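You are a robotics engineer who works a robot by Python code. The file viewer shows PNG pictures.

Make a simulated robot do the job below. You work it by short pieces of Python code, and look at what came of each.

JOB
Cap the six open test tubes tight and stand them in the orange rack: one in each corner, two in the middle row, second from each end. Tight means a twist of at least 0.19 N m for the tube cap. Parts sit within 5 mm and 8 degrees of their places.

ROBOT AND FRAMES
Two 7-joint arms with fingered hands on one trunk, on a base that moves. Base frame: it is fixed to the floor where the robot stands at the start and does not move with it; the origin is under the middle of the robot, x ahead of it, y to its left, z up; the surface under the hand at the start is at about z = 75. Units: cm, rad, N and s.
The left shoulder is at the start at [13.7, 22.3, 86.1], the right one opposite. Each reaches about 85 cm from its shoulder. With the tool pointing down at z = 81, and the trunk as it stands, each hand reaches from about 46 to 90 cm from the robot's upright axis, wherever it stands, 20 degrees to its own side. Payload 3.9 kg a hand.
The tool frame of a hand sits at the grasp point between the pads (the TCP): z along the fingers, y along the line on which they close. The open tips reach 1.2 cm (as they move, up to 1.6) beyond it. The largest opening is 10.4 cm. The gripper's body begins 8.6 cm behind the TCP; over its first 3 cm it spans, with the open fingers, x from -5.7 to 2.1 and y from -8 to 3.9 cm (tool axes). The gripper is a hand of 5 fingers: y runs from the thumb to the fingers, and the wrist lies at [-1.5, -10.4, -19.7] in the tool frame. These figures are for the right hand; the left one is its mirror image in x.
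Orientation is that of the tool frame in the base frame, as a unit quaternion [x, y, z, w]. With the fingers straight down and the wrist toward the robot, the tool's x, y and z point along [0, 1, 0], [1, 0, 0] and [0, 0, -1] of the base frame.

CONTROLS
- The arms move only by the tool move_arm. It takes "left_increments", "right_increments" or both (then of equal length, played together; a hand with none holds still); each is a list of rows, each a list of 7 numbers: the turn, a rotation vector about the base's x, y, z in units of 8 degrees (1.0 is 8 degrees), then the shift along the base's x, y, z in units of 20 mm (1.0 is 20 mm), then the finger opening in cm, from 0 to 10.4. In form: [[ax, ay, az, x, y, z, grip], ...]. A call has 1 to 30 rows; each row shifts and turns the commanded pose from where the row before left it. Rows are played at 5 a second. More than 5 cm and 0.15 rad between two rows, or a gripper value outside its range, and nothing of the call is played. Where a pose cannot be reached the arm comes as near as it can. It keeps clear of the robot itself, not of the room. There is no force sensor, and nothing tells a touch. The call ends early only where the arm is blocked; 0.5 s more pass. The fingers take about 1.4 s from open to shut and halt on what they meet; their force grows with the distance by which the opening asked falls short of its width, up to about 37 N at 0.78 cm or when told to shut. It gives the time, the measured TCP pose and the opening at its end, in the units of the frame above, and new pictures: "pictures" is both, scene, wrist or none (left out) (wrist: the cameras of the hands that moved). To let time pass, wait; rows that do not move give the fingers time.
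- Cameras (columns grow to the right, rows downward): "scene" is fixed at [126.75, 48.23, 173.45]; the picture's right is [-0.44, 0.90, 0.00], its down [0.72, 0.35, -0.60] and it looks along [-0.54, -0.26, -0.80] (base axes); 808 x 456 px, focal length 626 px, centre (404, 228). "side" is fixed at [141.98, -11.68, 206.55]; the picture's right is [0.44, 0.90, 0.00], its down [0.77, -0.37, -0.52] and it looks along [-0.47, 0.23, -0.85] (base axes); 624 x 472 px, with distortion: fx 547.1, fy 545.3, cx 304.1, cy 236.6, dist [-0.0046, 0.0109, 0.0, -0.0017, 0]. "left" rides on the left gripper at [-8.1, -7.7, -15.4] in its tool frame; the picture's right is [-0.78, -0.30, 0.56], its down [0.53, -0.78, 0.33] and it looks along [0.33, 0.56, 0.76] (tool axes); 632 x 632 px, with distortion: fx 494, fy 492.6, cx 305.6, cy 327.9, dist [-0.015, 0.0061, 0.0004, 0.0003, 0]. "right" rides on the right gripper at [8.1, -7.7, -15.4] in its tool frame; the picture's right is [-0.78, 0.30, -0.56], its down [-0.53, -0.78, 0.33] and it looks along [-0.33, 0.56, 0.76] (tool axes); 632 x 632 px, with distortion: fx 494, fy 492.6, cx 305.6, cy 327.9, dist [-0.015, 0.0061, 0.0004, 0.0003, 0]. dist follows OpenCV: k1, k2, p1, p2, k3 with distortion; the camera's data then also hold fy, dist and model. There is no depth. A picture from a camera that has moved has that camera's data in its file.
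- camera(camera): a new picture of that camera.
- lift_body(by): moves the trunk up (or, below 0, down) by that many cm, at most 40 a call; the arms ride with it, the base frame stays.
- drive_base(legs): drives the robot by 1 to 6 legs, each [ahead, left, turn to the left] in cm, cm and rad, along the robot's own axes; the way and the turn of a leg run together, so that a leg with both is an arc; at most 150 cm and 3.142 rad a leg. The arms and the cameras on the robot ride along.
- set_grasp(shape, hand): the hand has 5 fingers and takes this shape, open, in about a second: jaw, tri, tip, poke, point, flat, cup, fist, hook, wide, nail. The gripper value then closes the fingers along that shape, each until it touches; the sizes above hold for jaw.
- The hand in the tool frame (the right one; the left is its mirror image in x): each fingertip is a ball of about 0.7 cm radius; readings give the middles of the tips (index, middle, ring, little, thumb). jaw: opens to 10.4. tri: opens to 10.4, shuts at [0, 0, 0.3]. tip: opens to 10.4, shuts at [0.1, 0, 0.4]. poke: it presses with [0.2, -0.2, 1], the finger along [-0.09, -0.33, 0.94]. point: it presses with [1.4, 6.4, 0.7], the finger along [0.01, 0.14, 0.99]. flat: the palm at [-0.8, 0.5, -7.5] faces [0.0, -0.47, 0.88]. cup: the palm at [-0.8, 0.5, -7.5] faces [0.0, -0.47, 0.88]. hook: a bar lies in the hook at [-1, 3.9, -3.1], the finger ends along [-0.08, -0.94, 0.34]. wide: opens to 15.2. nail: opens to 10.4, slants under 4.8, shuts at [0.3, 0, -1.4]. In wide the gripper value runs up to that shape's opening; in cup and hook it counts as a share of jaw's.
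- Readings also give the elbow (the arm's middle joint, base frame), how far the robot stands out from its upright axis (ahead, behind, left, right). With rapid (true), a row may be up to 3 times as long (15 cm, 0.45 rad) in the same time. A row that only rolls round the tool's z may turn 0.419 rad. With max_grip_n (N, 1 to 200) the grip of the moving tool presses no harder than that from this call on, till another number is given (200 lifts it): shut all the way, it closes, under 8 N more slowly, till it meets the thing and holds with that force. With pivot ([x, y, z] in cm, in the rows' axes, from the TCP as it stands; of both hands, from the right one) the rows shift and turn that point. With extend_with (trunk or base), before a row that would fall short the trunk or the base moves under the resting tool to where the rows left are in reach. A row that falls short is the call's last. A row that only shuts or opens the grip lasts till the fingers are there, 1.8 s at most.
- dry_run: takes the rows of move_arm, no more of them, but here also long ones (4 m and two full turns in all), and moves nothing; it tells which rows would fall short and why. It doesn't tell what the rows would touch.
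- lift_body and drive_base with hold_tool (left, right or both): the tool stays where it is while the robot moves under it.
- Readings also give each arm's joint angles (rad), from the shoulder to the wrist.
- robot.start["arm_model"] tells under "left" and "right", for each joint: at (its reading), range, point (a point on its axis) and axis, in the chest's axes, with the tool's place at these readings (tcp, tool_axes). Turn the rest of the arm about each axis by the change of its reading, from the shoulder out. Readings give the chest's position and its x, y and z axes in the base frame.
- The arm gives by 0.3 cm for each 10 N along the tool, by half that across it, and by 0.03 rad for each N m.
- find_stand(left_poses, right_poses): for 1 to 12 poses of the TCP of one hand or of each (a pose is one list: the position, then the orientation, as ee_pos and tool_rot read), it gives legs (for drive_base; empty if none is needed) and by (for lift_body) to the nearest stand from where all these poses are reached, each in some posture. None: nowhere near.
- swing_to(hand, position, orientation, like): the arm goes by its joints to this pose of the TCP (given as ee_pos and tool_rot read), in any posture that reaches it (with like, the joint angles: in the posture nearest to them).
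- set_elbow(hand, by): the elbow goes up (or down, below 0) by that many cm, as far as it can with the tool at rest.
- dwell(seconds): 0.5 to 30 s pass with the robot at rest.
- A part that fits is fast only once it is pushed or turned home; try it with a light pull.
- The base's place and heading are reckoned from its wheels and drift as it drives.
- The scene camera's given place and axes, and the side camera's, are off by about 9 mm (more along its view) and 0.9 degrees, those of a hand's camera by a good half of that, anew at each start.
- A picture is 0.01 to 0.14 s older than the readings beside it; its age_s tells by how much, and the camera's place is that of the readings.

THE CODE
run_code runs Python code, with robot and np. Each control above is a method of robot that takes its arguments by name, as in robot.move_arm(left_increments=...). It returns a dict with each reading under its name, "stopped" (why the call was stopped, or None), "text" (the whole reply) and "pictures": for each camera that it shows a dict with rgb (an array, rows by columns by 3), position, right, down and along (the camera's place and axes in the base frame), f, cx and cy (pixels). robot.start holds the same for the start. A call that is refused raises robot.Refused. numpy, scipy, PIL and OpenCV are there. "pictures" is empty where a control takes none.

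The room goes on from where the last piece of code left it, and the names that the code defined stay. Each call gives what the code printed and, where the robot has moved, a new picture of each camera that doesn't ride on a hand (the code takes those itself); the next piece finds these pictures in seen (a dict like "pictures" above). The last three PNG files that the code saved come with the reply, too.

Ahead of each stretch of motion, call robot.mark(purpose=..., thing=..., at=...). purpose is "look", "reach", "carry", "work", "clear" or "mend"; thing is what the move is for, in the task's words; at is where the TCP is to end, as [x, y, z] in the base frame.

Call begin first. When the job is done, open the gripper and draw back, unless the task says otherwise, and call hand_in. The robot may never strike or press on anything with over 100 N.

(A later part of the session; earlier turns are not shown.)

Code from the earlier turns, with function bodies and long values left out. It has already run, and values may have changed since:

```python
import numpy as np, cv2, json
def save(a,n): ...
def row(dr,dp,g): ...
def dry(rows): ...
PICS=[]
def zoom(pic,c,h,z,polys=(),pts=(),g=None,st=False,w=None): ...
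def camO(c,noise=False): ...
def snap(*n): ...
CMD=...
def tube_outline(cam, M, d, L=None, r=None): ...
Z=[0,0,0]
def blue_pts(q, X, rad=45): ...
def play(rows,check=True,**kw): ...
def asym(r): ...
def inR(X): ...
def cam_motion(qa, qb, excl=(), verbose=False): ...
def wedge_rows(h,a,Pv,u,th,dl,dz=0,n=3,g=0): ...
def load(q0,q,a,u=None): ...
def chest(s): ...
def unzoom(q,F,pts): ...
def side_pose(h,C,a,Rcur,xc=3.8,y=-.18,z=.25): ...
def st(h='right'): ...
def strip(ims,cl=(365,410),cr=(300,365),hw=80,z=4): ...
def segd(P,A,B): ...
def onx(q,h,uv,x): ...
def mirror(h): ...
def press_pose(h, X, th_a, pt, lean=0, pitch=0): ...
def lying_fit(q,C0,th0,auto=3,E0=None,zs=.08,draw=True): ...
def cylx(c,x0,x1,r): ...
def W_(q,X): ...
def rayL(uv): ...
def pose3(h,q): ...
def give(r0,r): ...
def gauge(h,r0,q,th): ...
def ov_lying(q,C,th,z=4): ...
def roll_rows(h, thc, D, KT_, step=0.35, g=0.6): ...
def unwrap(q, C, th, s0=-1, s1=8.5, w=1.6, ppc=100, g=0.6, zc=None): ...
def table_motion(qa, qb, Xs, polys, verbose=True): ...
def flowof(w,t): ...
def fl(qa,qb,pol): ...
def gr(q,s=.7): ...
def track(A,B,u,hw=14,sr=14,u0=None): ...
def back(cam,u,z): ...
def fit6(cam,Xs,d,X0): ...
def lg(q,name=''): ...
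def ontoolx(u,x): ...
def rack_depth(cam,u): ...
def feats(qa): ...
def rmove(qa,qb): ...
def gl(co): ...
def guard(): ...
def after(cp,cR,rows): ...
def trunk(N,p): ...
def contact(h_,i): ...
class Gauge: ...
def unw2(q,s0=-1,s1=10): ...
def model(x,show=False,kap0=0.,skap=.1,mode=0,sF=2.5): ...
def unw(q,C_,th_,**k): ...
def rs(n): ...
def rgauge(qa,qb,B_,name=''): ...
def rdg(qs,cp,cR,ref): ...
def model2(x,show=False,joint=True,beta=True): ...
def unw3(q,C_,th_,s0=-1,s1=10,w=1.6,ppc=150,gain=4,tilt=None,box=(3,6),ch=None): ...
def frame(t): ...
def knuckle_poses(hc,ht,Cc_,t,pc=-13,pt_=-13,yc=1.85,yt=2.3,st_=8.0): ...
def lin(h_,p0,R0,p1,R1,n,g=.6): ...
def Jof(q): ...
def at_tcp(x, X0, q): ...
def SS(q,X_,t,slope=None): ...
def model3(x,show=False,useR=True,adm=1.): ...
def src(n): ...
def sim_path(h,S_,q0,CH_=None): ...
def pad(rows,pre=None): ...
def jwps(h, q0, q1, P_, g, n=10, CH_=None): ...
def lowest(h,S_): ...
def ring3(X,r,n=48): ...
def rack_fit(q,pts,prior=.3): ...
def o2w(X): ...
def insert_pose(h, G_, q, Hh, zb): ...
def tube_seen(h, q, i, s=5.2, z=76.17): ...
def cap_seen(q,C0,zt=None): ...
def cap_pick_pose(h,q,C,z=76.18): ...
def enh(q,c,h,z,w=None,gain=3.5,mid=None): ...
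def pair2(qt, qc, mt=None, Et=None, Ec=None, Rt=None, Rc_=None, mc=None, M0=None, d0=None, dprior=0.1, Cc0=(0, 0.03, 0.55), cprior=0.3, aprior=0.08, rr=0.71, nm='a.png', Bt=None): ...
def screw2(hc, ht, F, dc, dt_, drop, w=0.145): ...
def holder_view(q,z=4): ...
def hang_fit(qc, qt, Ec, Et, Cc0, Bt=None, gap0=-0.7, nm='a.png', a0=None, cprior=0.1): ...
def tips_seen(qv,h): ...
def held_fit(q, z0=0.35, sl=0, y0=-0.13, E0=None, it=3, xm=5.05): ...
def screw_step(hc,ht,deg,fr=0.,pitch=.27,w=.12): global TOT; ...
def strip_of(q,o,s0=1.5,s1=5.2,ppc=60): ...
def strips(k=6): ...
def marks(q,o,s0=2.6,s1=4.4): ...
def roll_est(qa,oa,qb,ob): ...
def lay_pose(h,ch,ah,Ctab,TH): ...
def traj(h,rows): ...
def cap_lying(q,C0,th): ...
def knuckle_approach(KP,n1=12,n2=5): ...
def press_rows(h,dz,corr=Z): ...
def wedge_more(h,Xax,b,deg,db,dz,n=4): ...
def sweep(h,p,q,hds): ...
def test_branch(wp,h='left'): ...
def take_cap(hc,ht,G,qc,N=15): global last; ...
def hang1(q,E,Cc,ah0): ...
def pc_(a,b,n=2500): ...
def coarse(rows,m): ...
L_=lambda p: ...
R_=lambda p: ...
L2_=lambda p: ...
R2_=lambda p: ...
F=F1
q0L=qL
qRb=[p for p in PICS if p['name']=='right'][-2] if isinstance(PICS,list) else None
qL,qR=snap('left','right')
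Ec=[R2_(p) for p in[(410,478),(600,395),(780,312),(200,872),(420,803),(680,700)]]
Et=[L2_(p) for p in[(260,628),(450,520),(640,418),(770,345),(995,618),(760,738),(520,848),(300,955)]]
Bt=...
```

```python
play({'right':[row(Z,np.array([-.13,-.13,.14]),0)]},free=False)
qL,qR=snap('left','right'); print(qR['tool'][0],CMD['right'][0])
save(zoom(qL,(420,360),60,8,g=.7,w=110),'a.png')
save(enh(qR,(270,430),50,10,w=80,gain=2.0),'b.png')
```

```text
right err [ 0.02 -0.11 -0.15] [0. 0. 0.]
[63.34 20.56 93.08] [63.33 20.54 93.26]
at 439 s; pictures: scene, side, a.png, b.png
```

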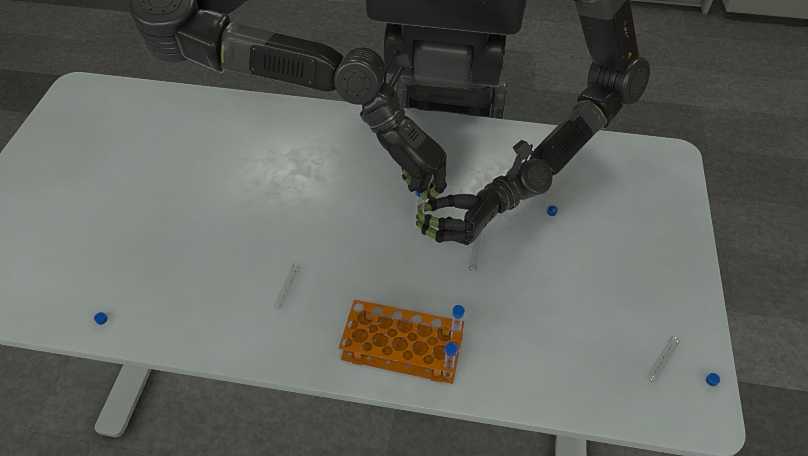

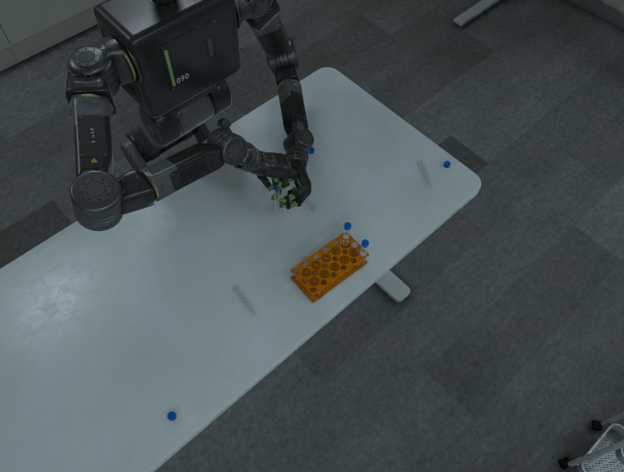

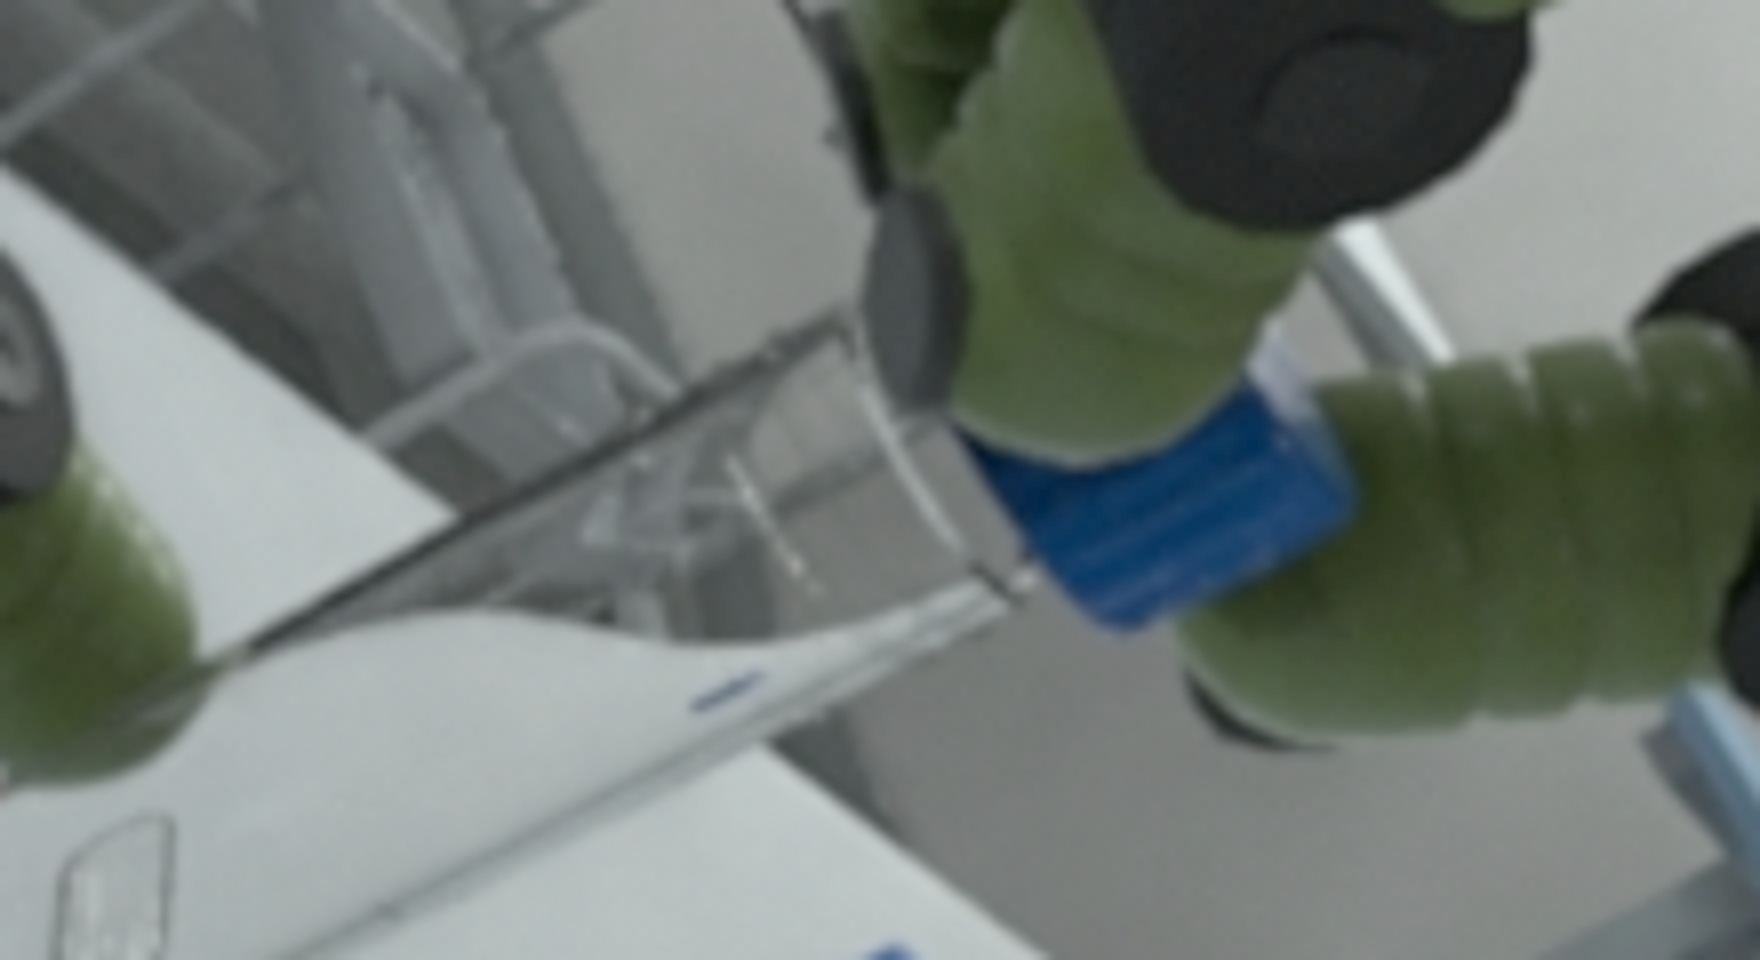

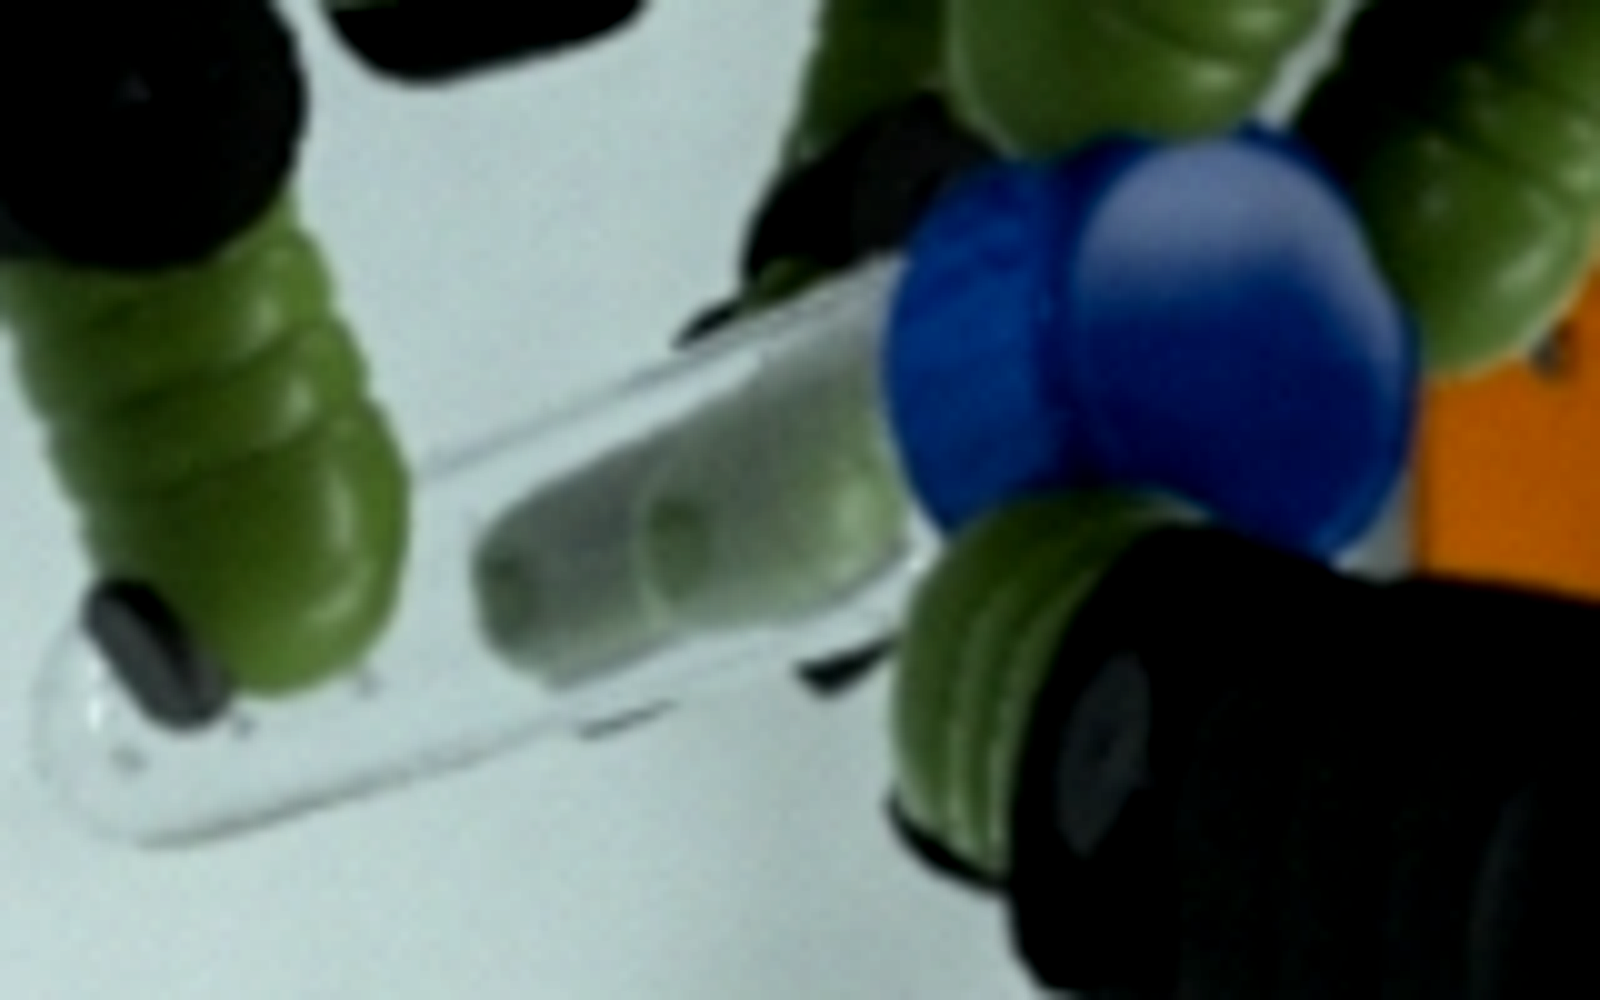

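```python
robot.mark(purpose='carry',thing='third cap onto the tube',at=[float(v) for v in CMD['right'][0]-F['d']])
play({'right':[row(Z,-F['d']*.22+[.02,.02,0],0)]},free=False)
qL,qR=snap('left','right'); print(qR['tool'][0],CMD['right'][0])
save(zoom(qL,(420,360),60,8,g=.7,w=110),'a.png')
save(enh(qR,(270,430),50,10,w=80,gain=2.0),'b.png')
```

```text
right err [-0.   -0.04 -0.06] [0. 0. 0.]
[63.38 20.57 93.04] [63.36 20.56 93.04]
at 439 s; pictures: scene, side, a.png, b.png
```

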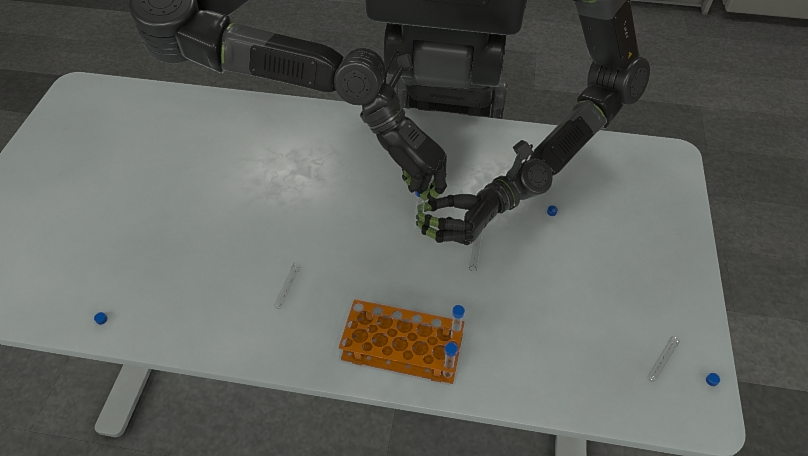

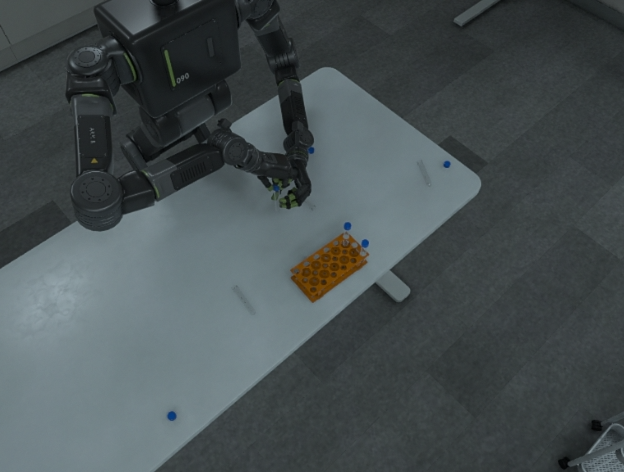

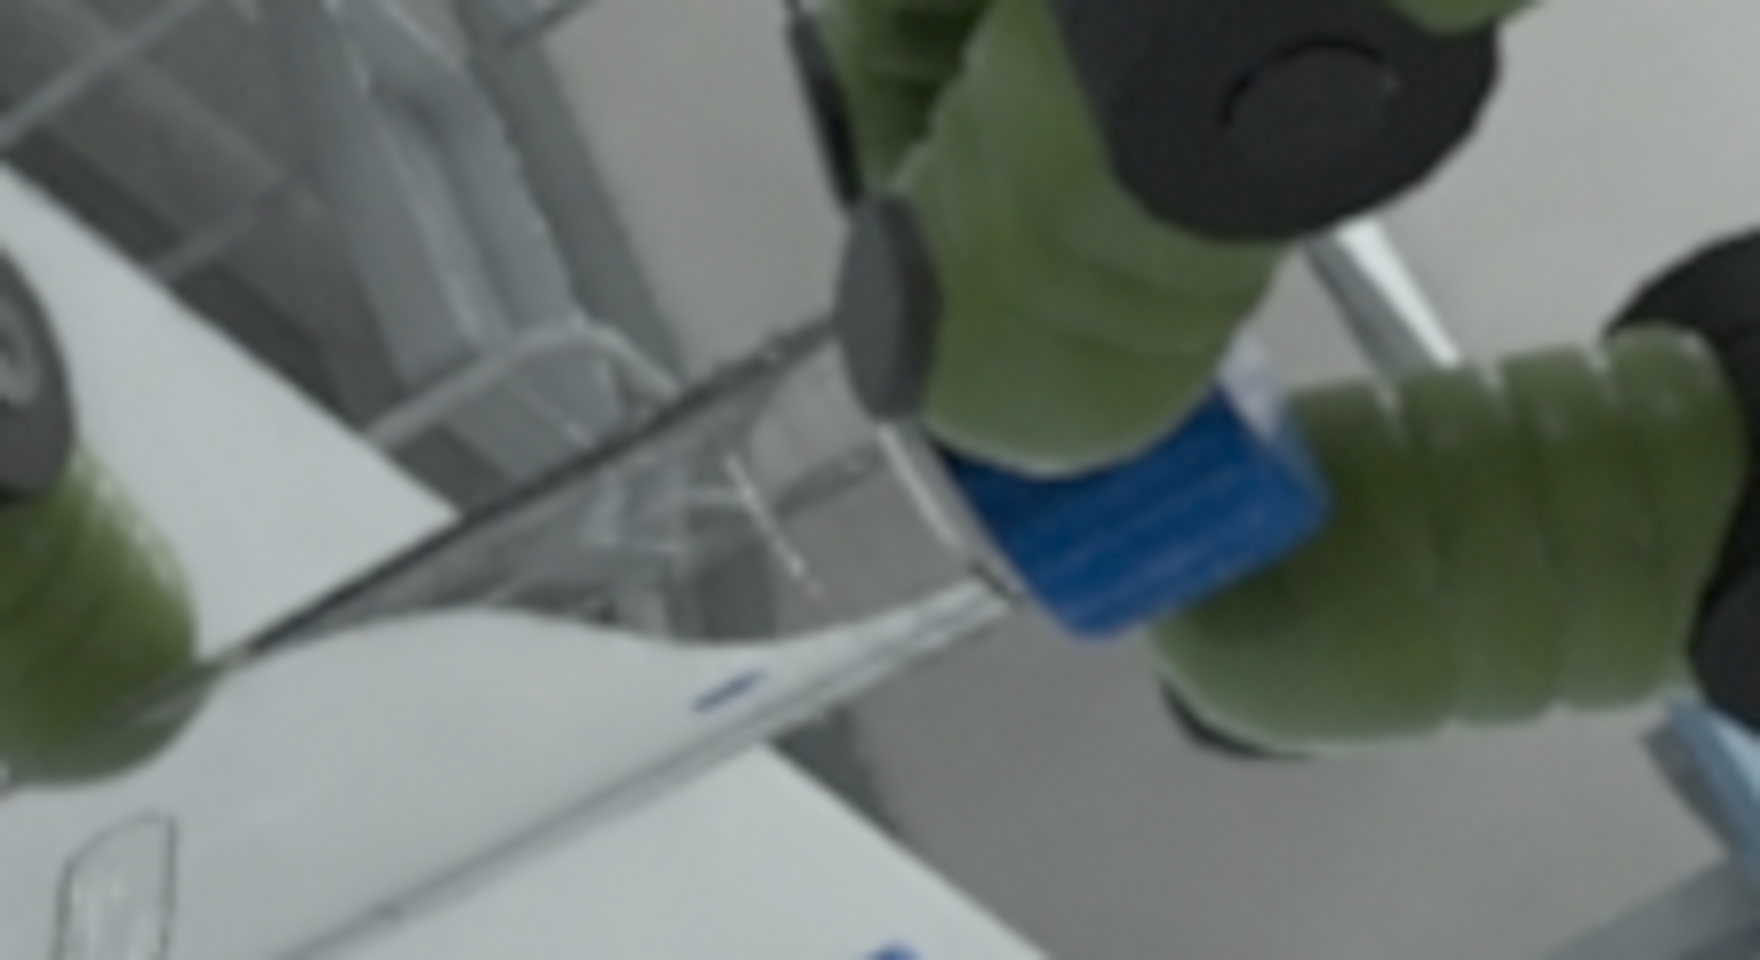

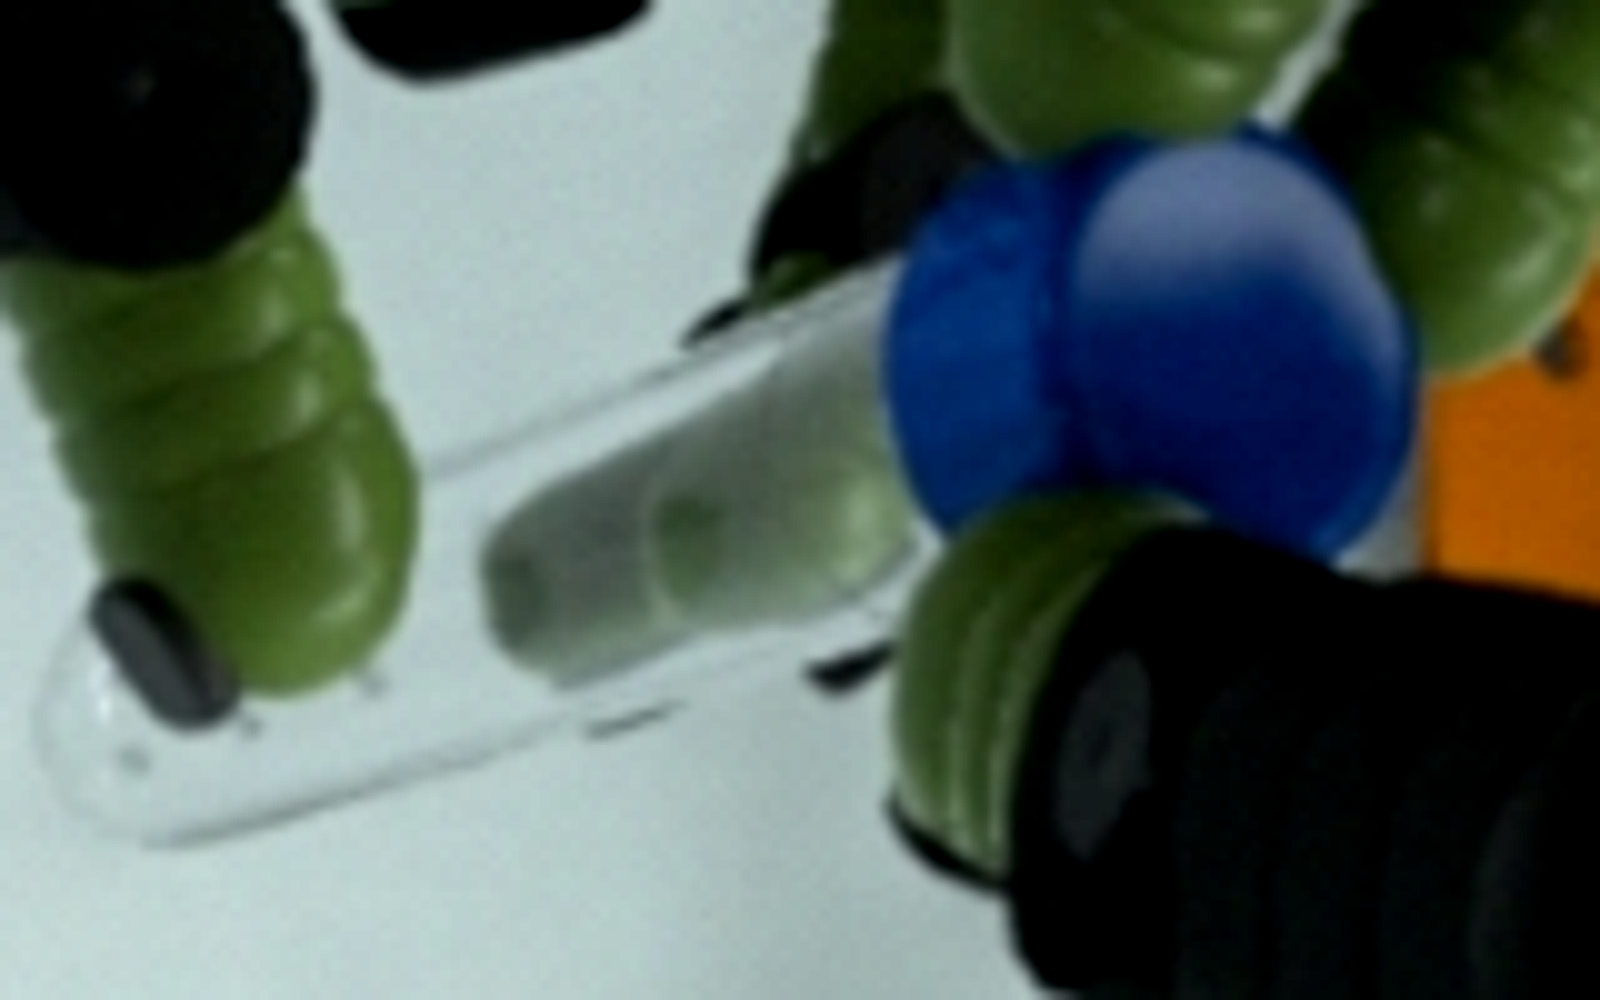

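```python
Ec=[R2_(p) for p in[(430,460),(600,388),(780,308),(200,843),(420,780),(680,688)]]
Et=[L2_(p) for p in[(260,626),(460,514),(640,418),(820,322),(1005,612),(760,735),(520,845),(300,953)]]
Bt=list(blue_pts(qL,qR['tool'][0]+qR['tool'][1]@F['Cc'],55))+[L2_(p) for p in[(1150,622),(1220,586),(1300,543),(1329,500),(1293,410),(1255,338)]]
F2=pair2(qL,qR,L_((793,574))+[-.3,-.9],Et,Ec,M0=F['M'],d0=F['d'],dprior=.015,Cc0=F['Cc'],cprior=.1,Bt=Bt,aprior=.04)
```

```text
mouth [63.69 20.55 91.76] d [-0.08 -0.01  1.  ] | in hand [-5.08 -0.42  0.66] [-1.   -0.08 -0.02] 
cap [63.59 20.49 92.46] a [-0.06 -0.01  1.  ] [0.02 0.02] | in hand [-0.02  0.14  0.61] [-0.02 -0.   -1.  ] 
offset [ 0.13 -0.22  0.03 -0.   -0.   -0.   -0.06  0.1 ] rel sd [0.03 0.03 0.02] cost 21.4/95
rim gap 0.17 lateral [-0.06 -0.05 -0.01] tilt deg 1.5
at 439 s; pictures: a.png
```

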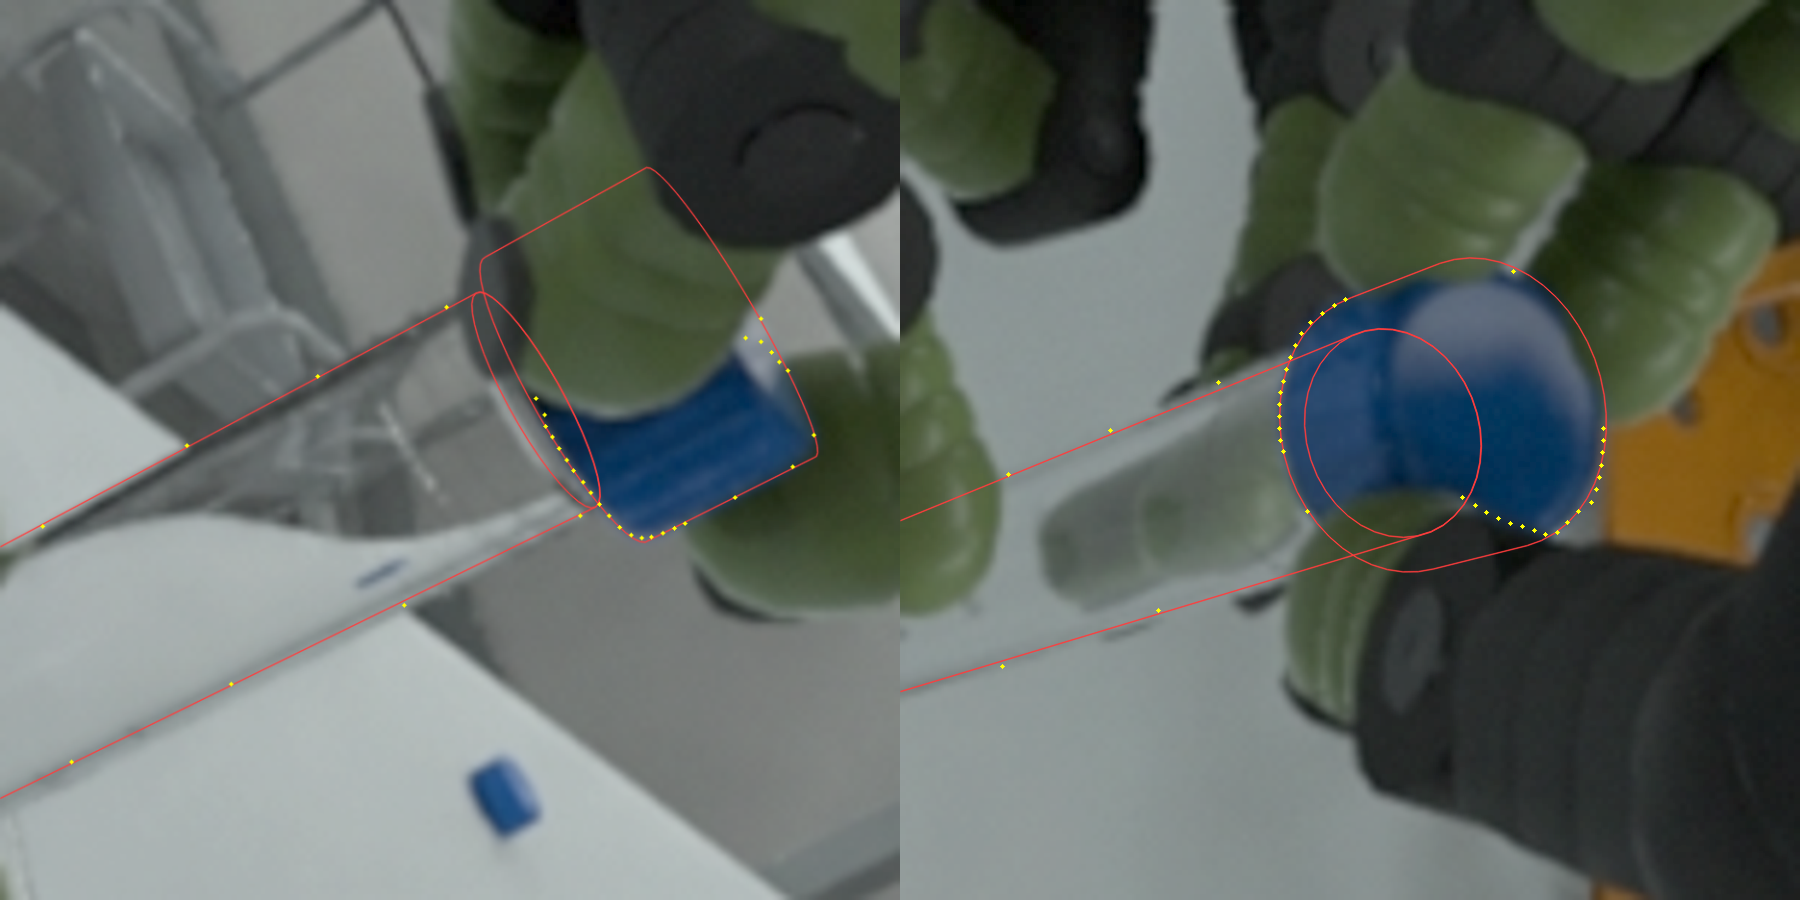

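```python
F=F2; q0L=qL
play({'right':[row(Z,-F['d']*.17,0)]*3},free=False)
qL,qR=snap('left','right'); print(qR['tool'][0],CMD['right'][0],cam_motion(q0L,qL))
save(zoom(qL,(420,360),60,8,g=.7,w=110),'a.png')
```

```text
right err [-0.19 -0.05 -0.02] [0. 0. 0.]
[63.29 20.5  92.52] [63.4  20.57 92.54] [ 0.09 -0.19 -0.1   0.13 -0.07  0.  ]
at 440 s; pictures: scene, side, a.png
```

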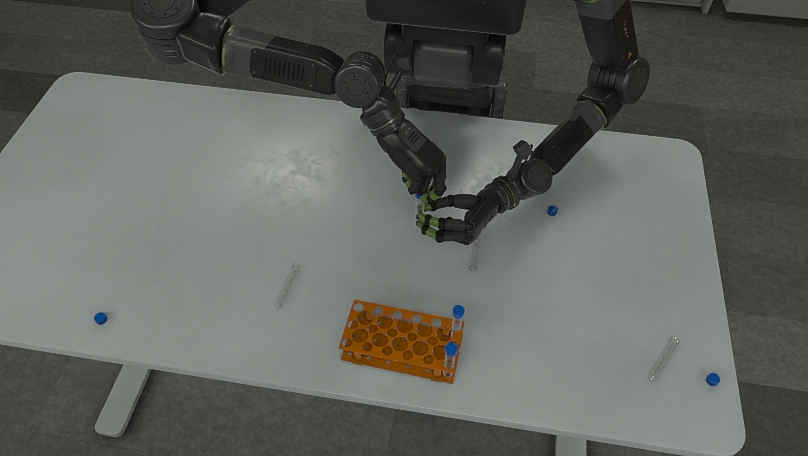

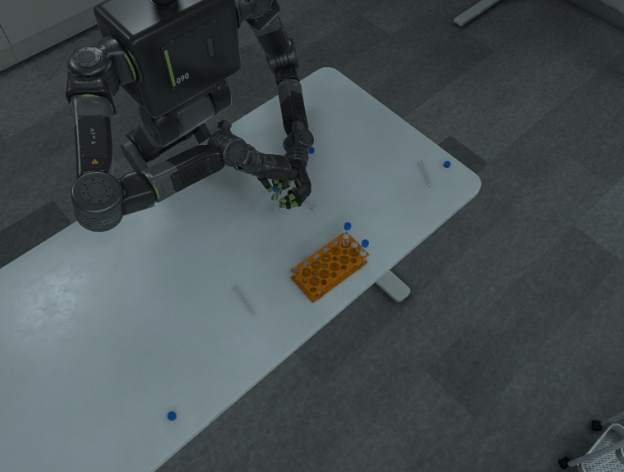

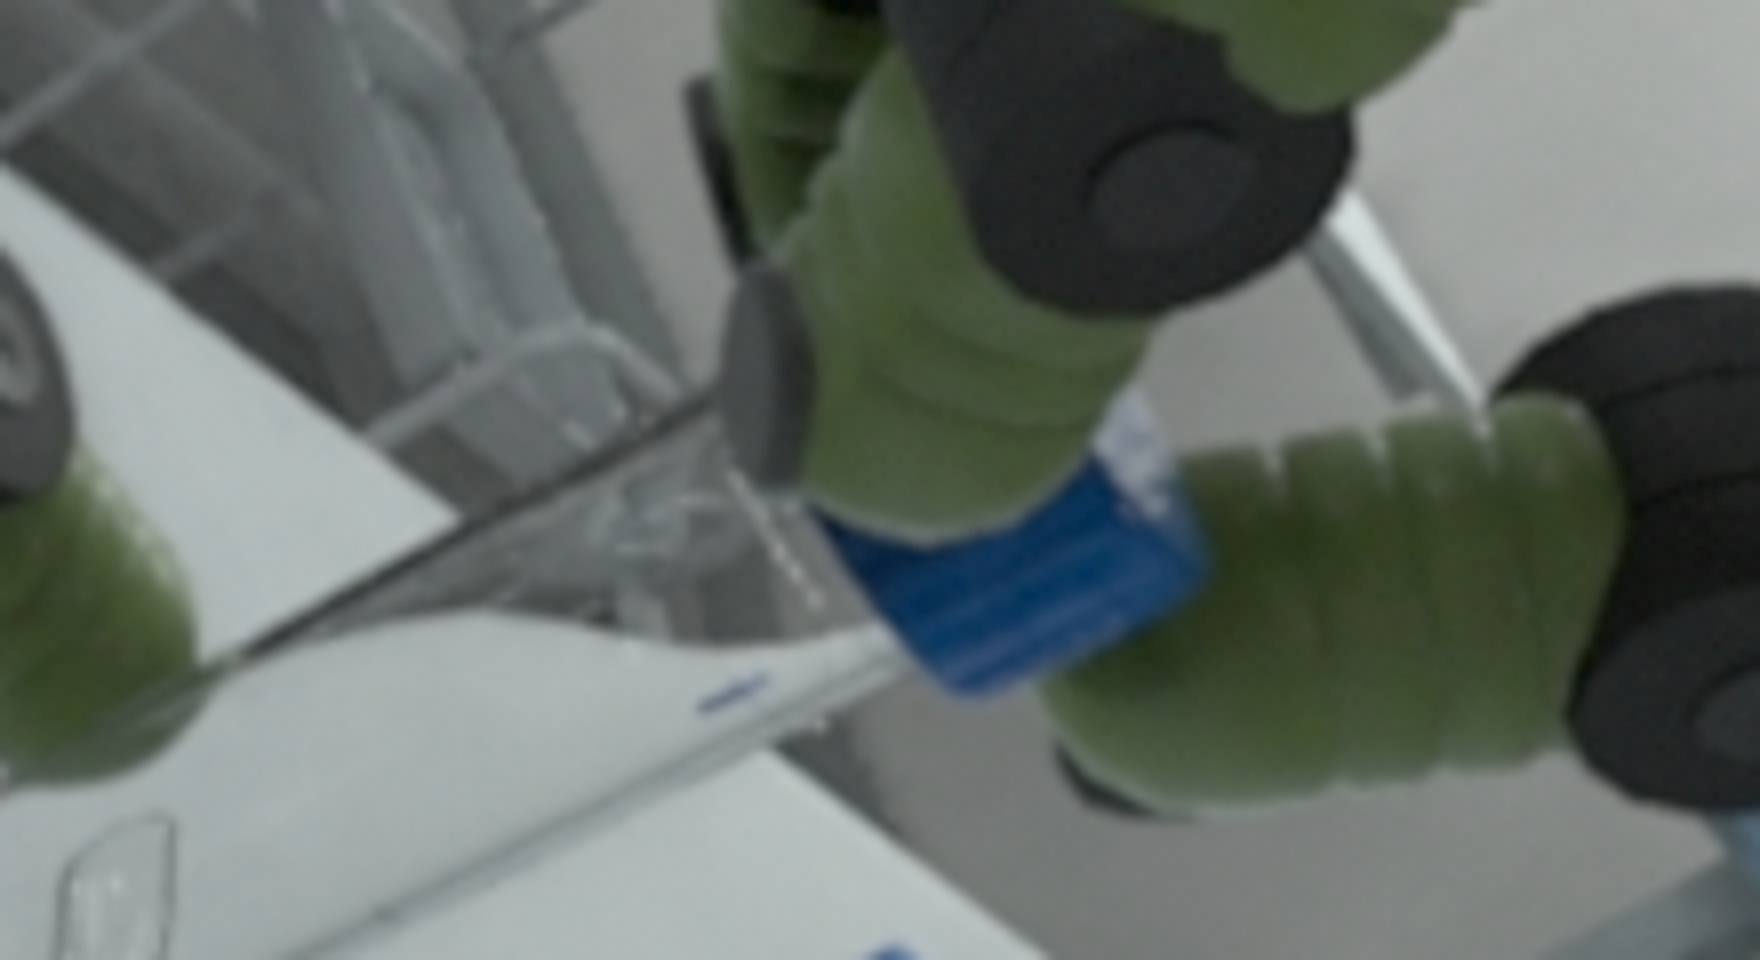

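```python
play({'right':[row(Z,-F['d']*.19,0)]*2},free=False)
qL,qR=snap('left','right'); print(qR['tool'][0],CMD['right'][0],cam_motion(q0L,qL)); st('left'); st('right')
save(zoom(qL,(420,360),60,8,g=.7,w=110),'a.png')
F['Cc']=np.array([0.,.06,.62])
for dc in(335,350,365): print(dc,dry(screw2('right','left',F,dc,0,.27))[:200])
```

```text
right err [0.05 0.07 0.03] [ 0. -0.  0.]
[63.41 20.6  92.21] [63.43 20.57 92.16] [ 0.89  0.69  0.18  0.02  0.09 -0.58]
   left w 0.84 I [-0.97, 0.93, 0.36] M [0.9, 1.04, 0.39] T [0.01, -1.5, 0.33]
   right w 1.12 I [0.94, 1.25, 0.31] M [-0.9, 1.25, 0.3] T [0.01, -1.45, 0.24]
335 every row is in reach
350 every row is in reach
365 every row is in reach
at 441 s; pictures: scene, side, a.png
```

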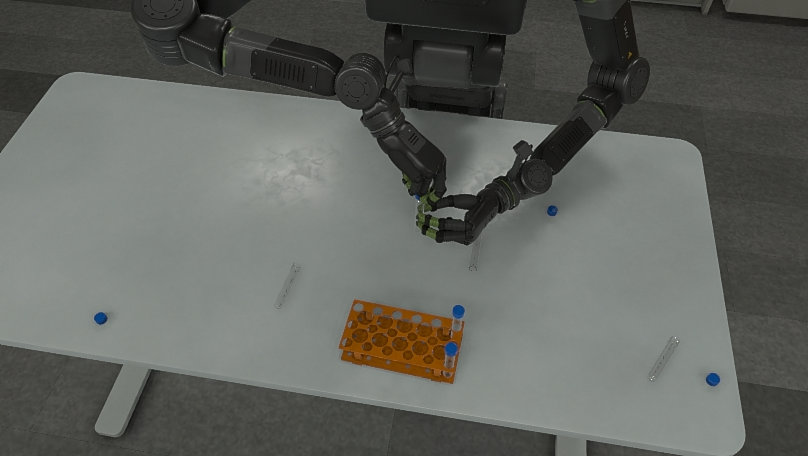

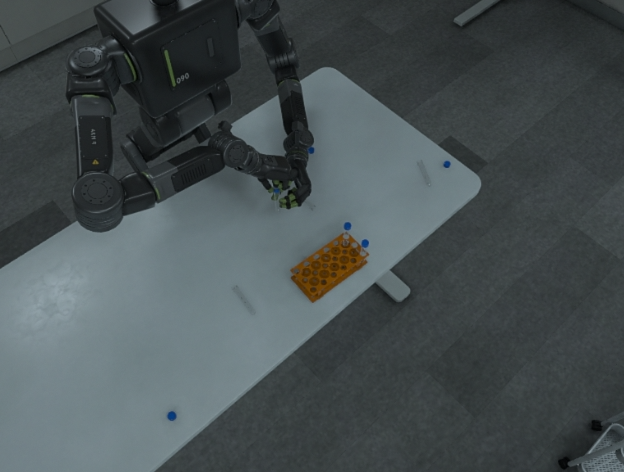

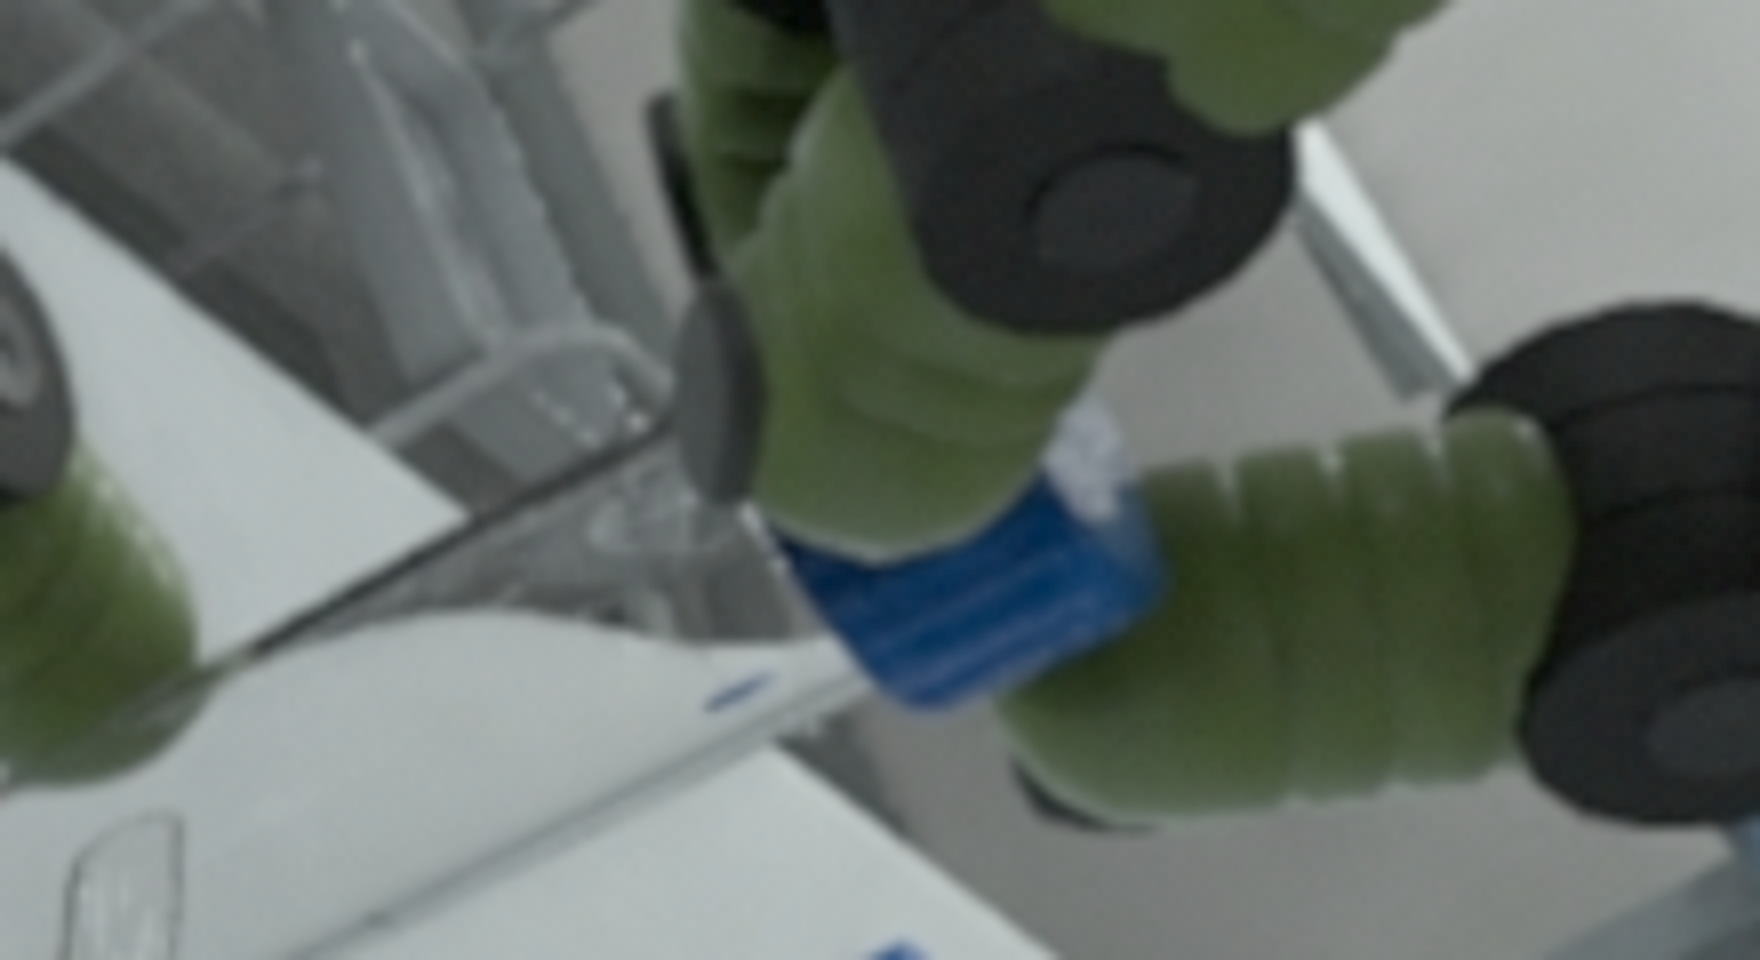

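```python
robot.mark(purpose='work',thing='screw the third cap on',at=[float(v) for v in CMD['right'][0]])
_hf=held_fit
def held_fit(q,z0=.35,sl=0,y0=None,**k): return _hf(q,z0=z0,sl=sl,y0=(Y0[q['name']] if y0 is None else y0),**k)
Y0={'left':-.25,'right':-.13}
TOT=0; QH=[qL]; HO=[held_fit(qL,z0=.45,sl=.1)]; print(HO[0]['z'],HO[0]['sl'])
screw_step('right','left',75)
if abs(HO[-1]['z']-HO[0]['z'])<.2: screw_step('right','left',75)
save(np.hstack([zoom(q,(375,385),70,4,tube_outline(camO(q),o['M'],o['d'],r=.78)[:1],g=.7,w=82) for q,o in zip(QH,HO)]),'a.png')
```

```text
0.41580438677632475 0.1430772207113565
   right err [-0.11 -0.14  0.09] [-0. -0. -0.]
75 z 0.47 slope 0.15 tips [[0.93, 0.36], [1.04, 0.39], [-1.5, 0.33]] q [-2.553, 1.861, -1.183]
   right err [-0.07 -0.03  0.1 ] [-0. -0.  0.]
150 z 0.47 slope 0.20 tips [[0.93, 0.36], [1.04, 0.39], [-1.5, 0.33]] q [-1.712, 2.011, 0.042]
at 446 s; pictures: scene, side, a.png
```

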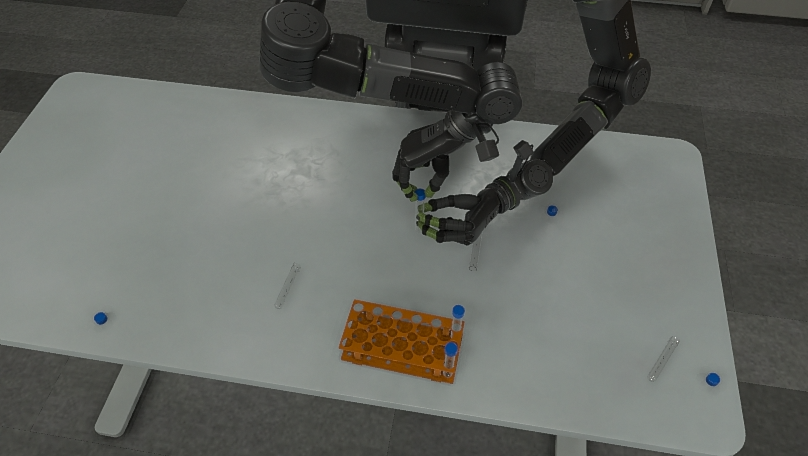

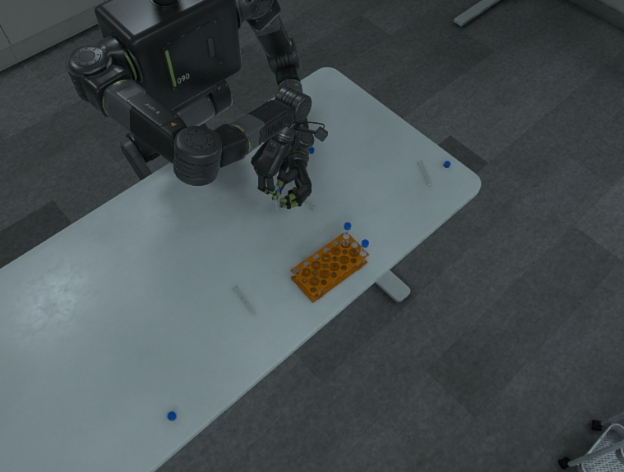

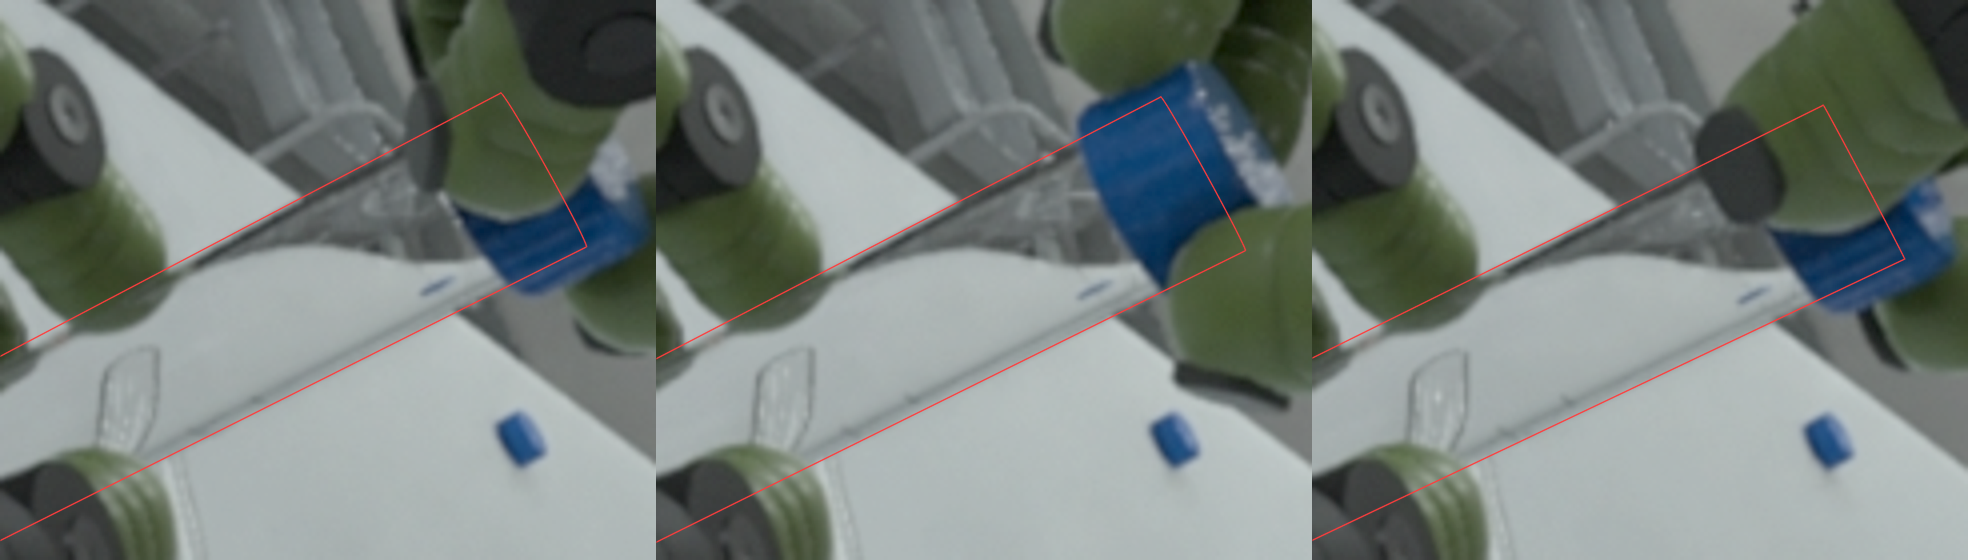

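```python
screw_step('right','left',90)
if abs(HO[-1]['z']-HO[0]['z'])<.2: screw_step('right','left',80)
save(np.hstack([zoom(q,(375,385),70,4,tube_outline(camO(q),o['M'],o['d'],r=.78)[:1],g=.7,w=82) for q,o in list(zip(QH,HO))[-3:]]),'a.png')
save(strips(),'b.png')
```

```text
right err [ 0.01 -0.01 -0.01] [ 0.    0.   -0.01]
240 z 0.59 slope 0.14 tips [[0.93, 0.36], [1.04, 0.39], [-1.44, 0.28]] q [-1.159, 1.686, 1.141]
   right err [ 0.04  0.06 -0.08] [ 0. -0.  0.]
320 z 0.82 slope 0.26 tips [[0.29, 0.3], [0.3, 0.25], [-0.64, 0.27]] q [-1.386, 0.871, 2.416]
at 453 s; pictures: scene, side, a.png, b.png
```

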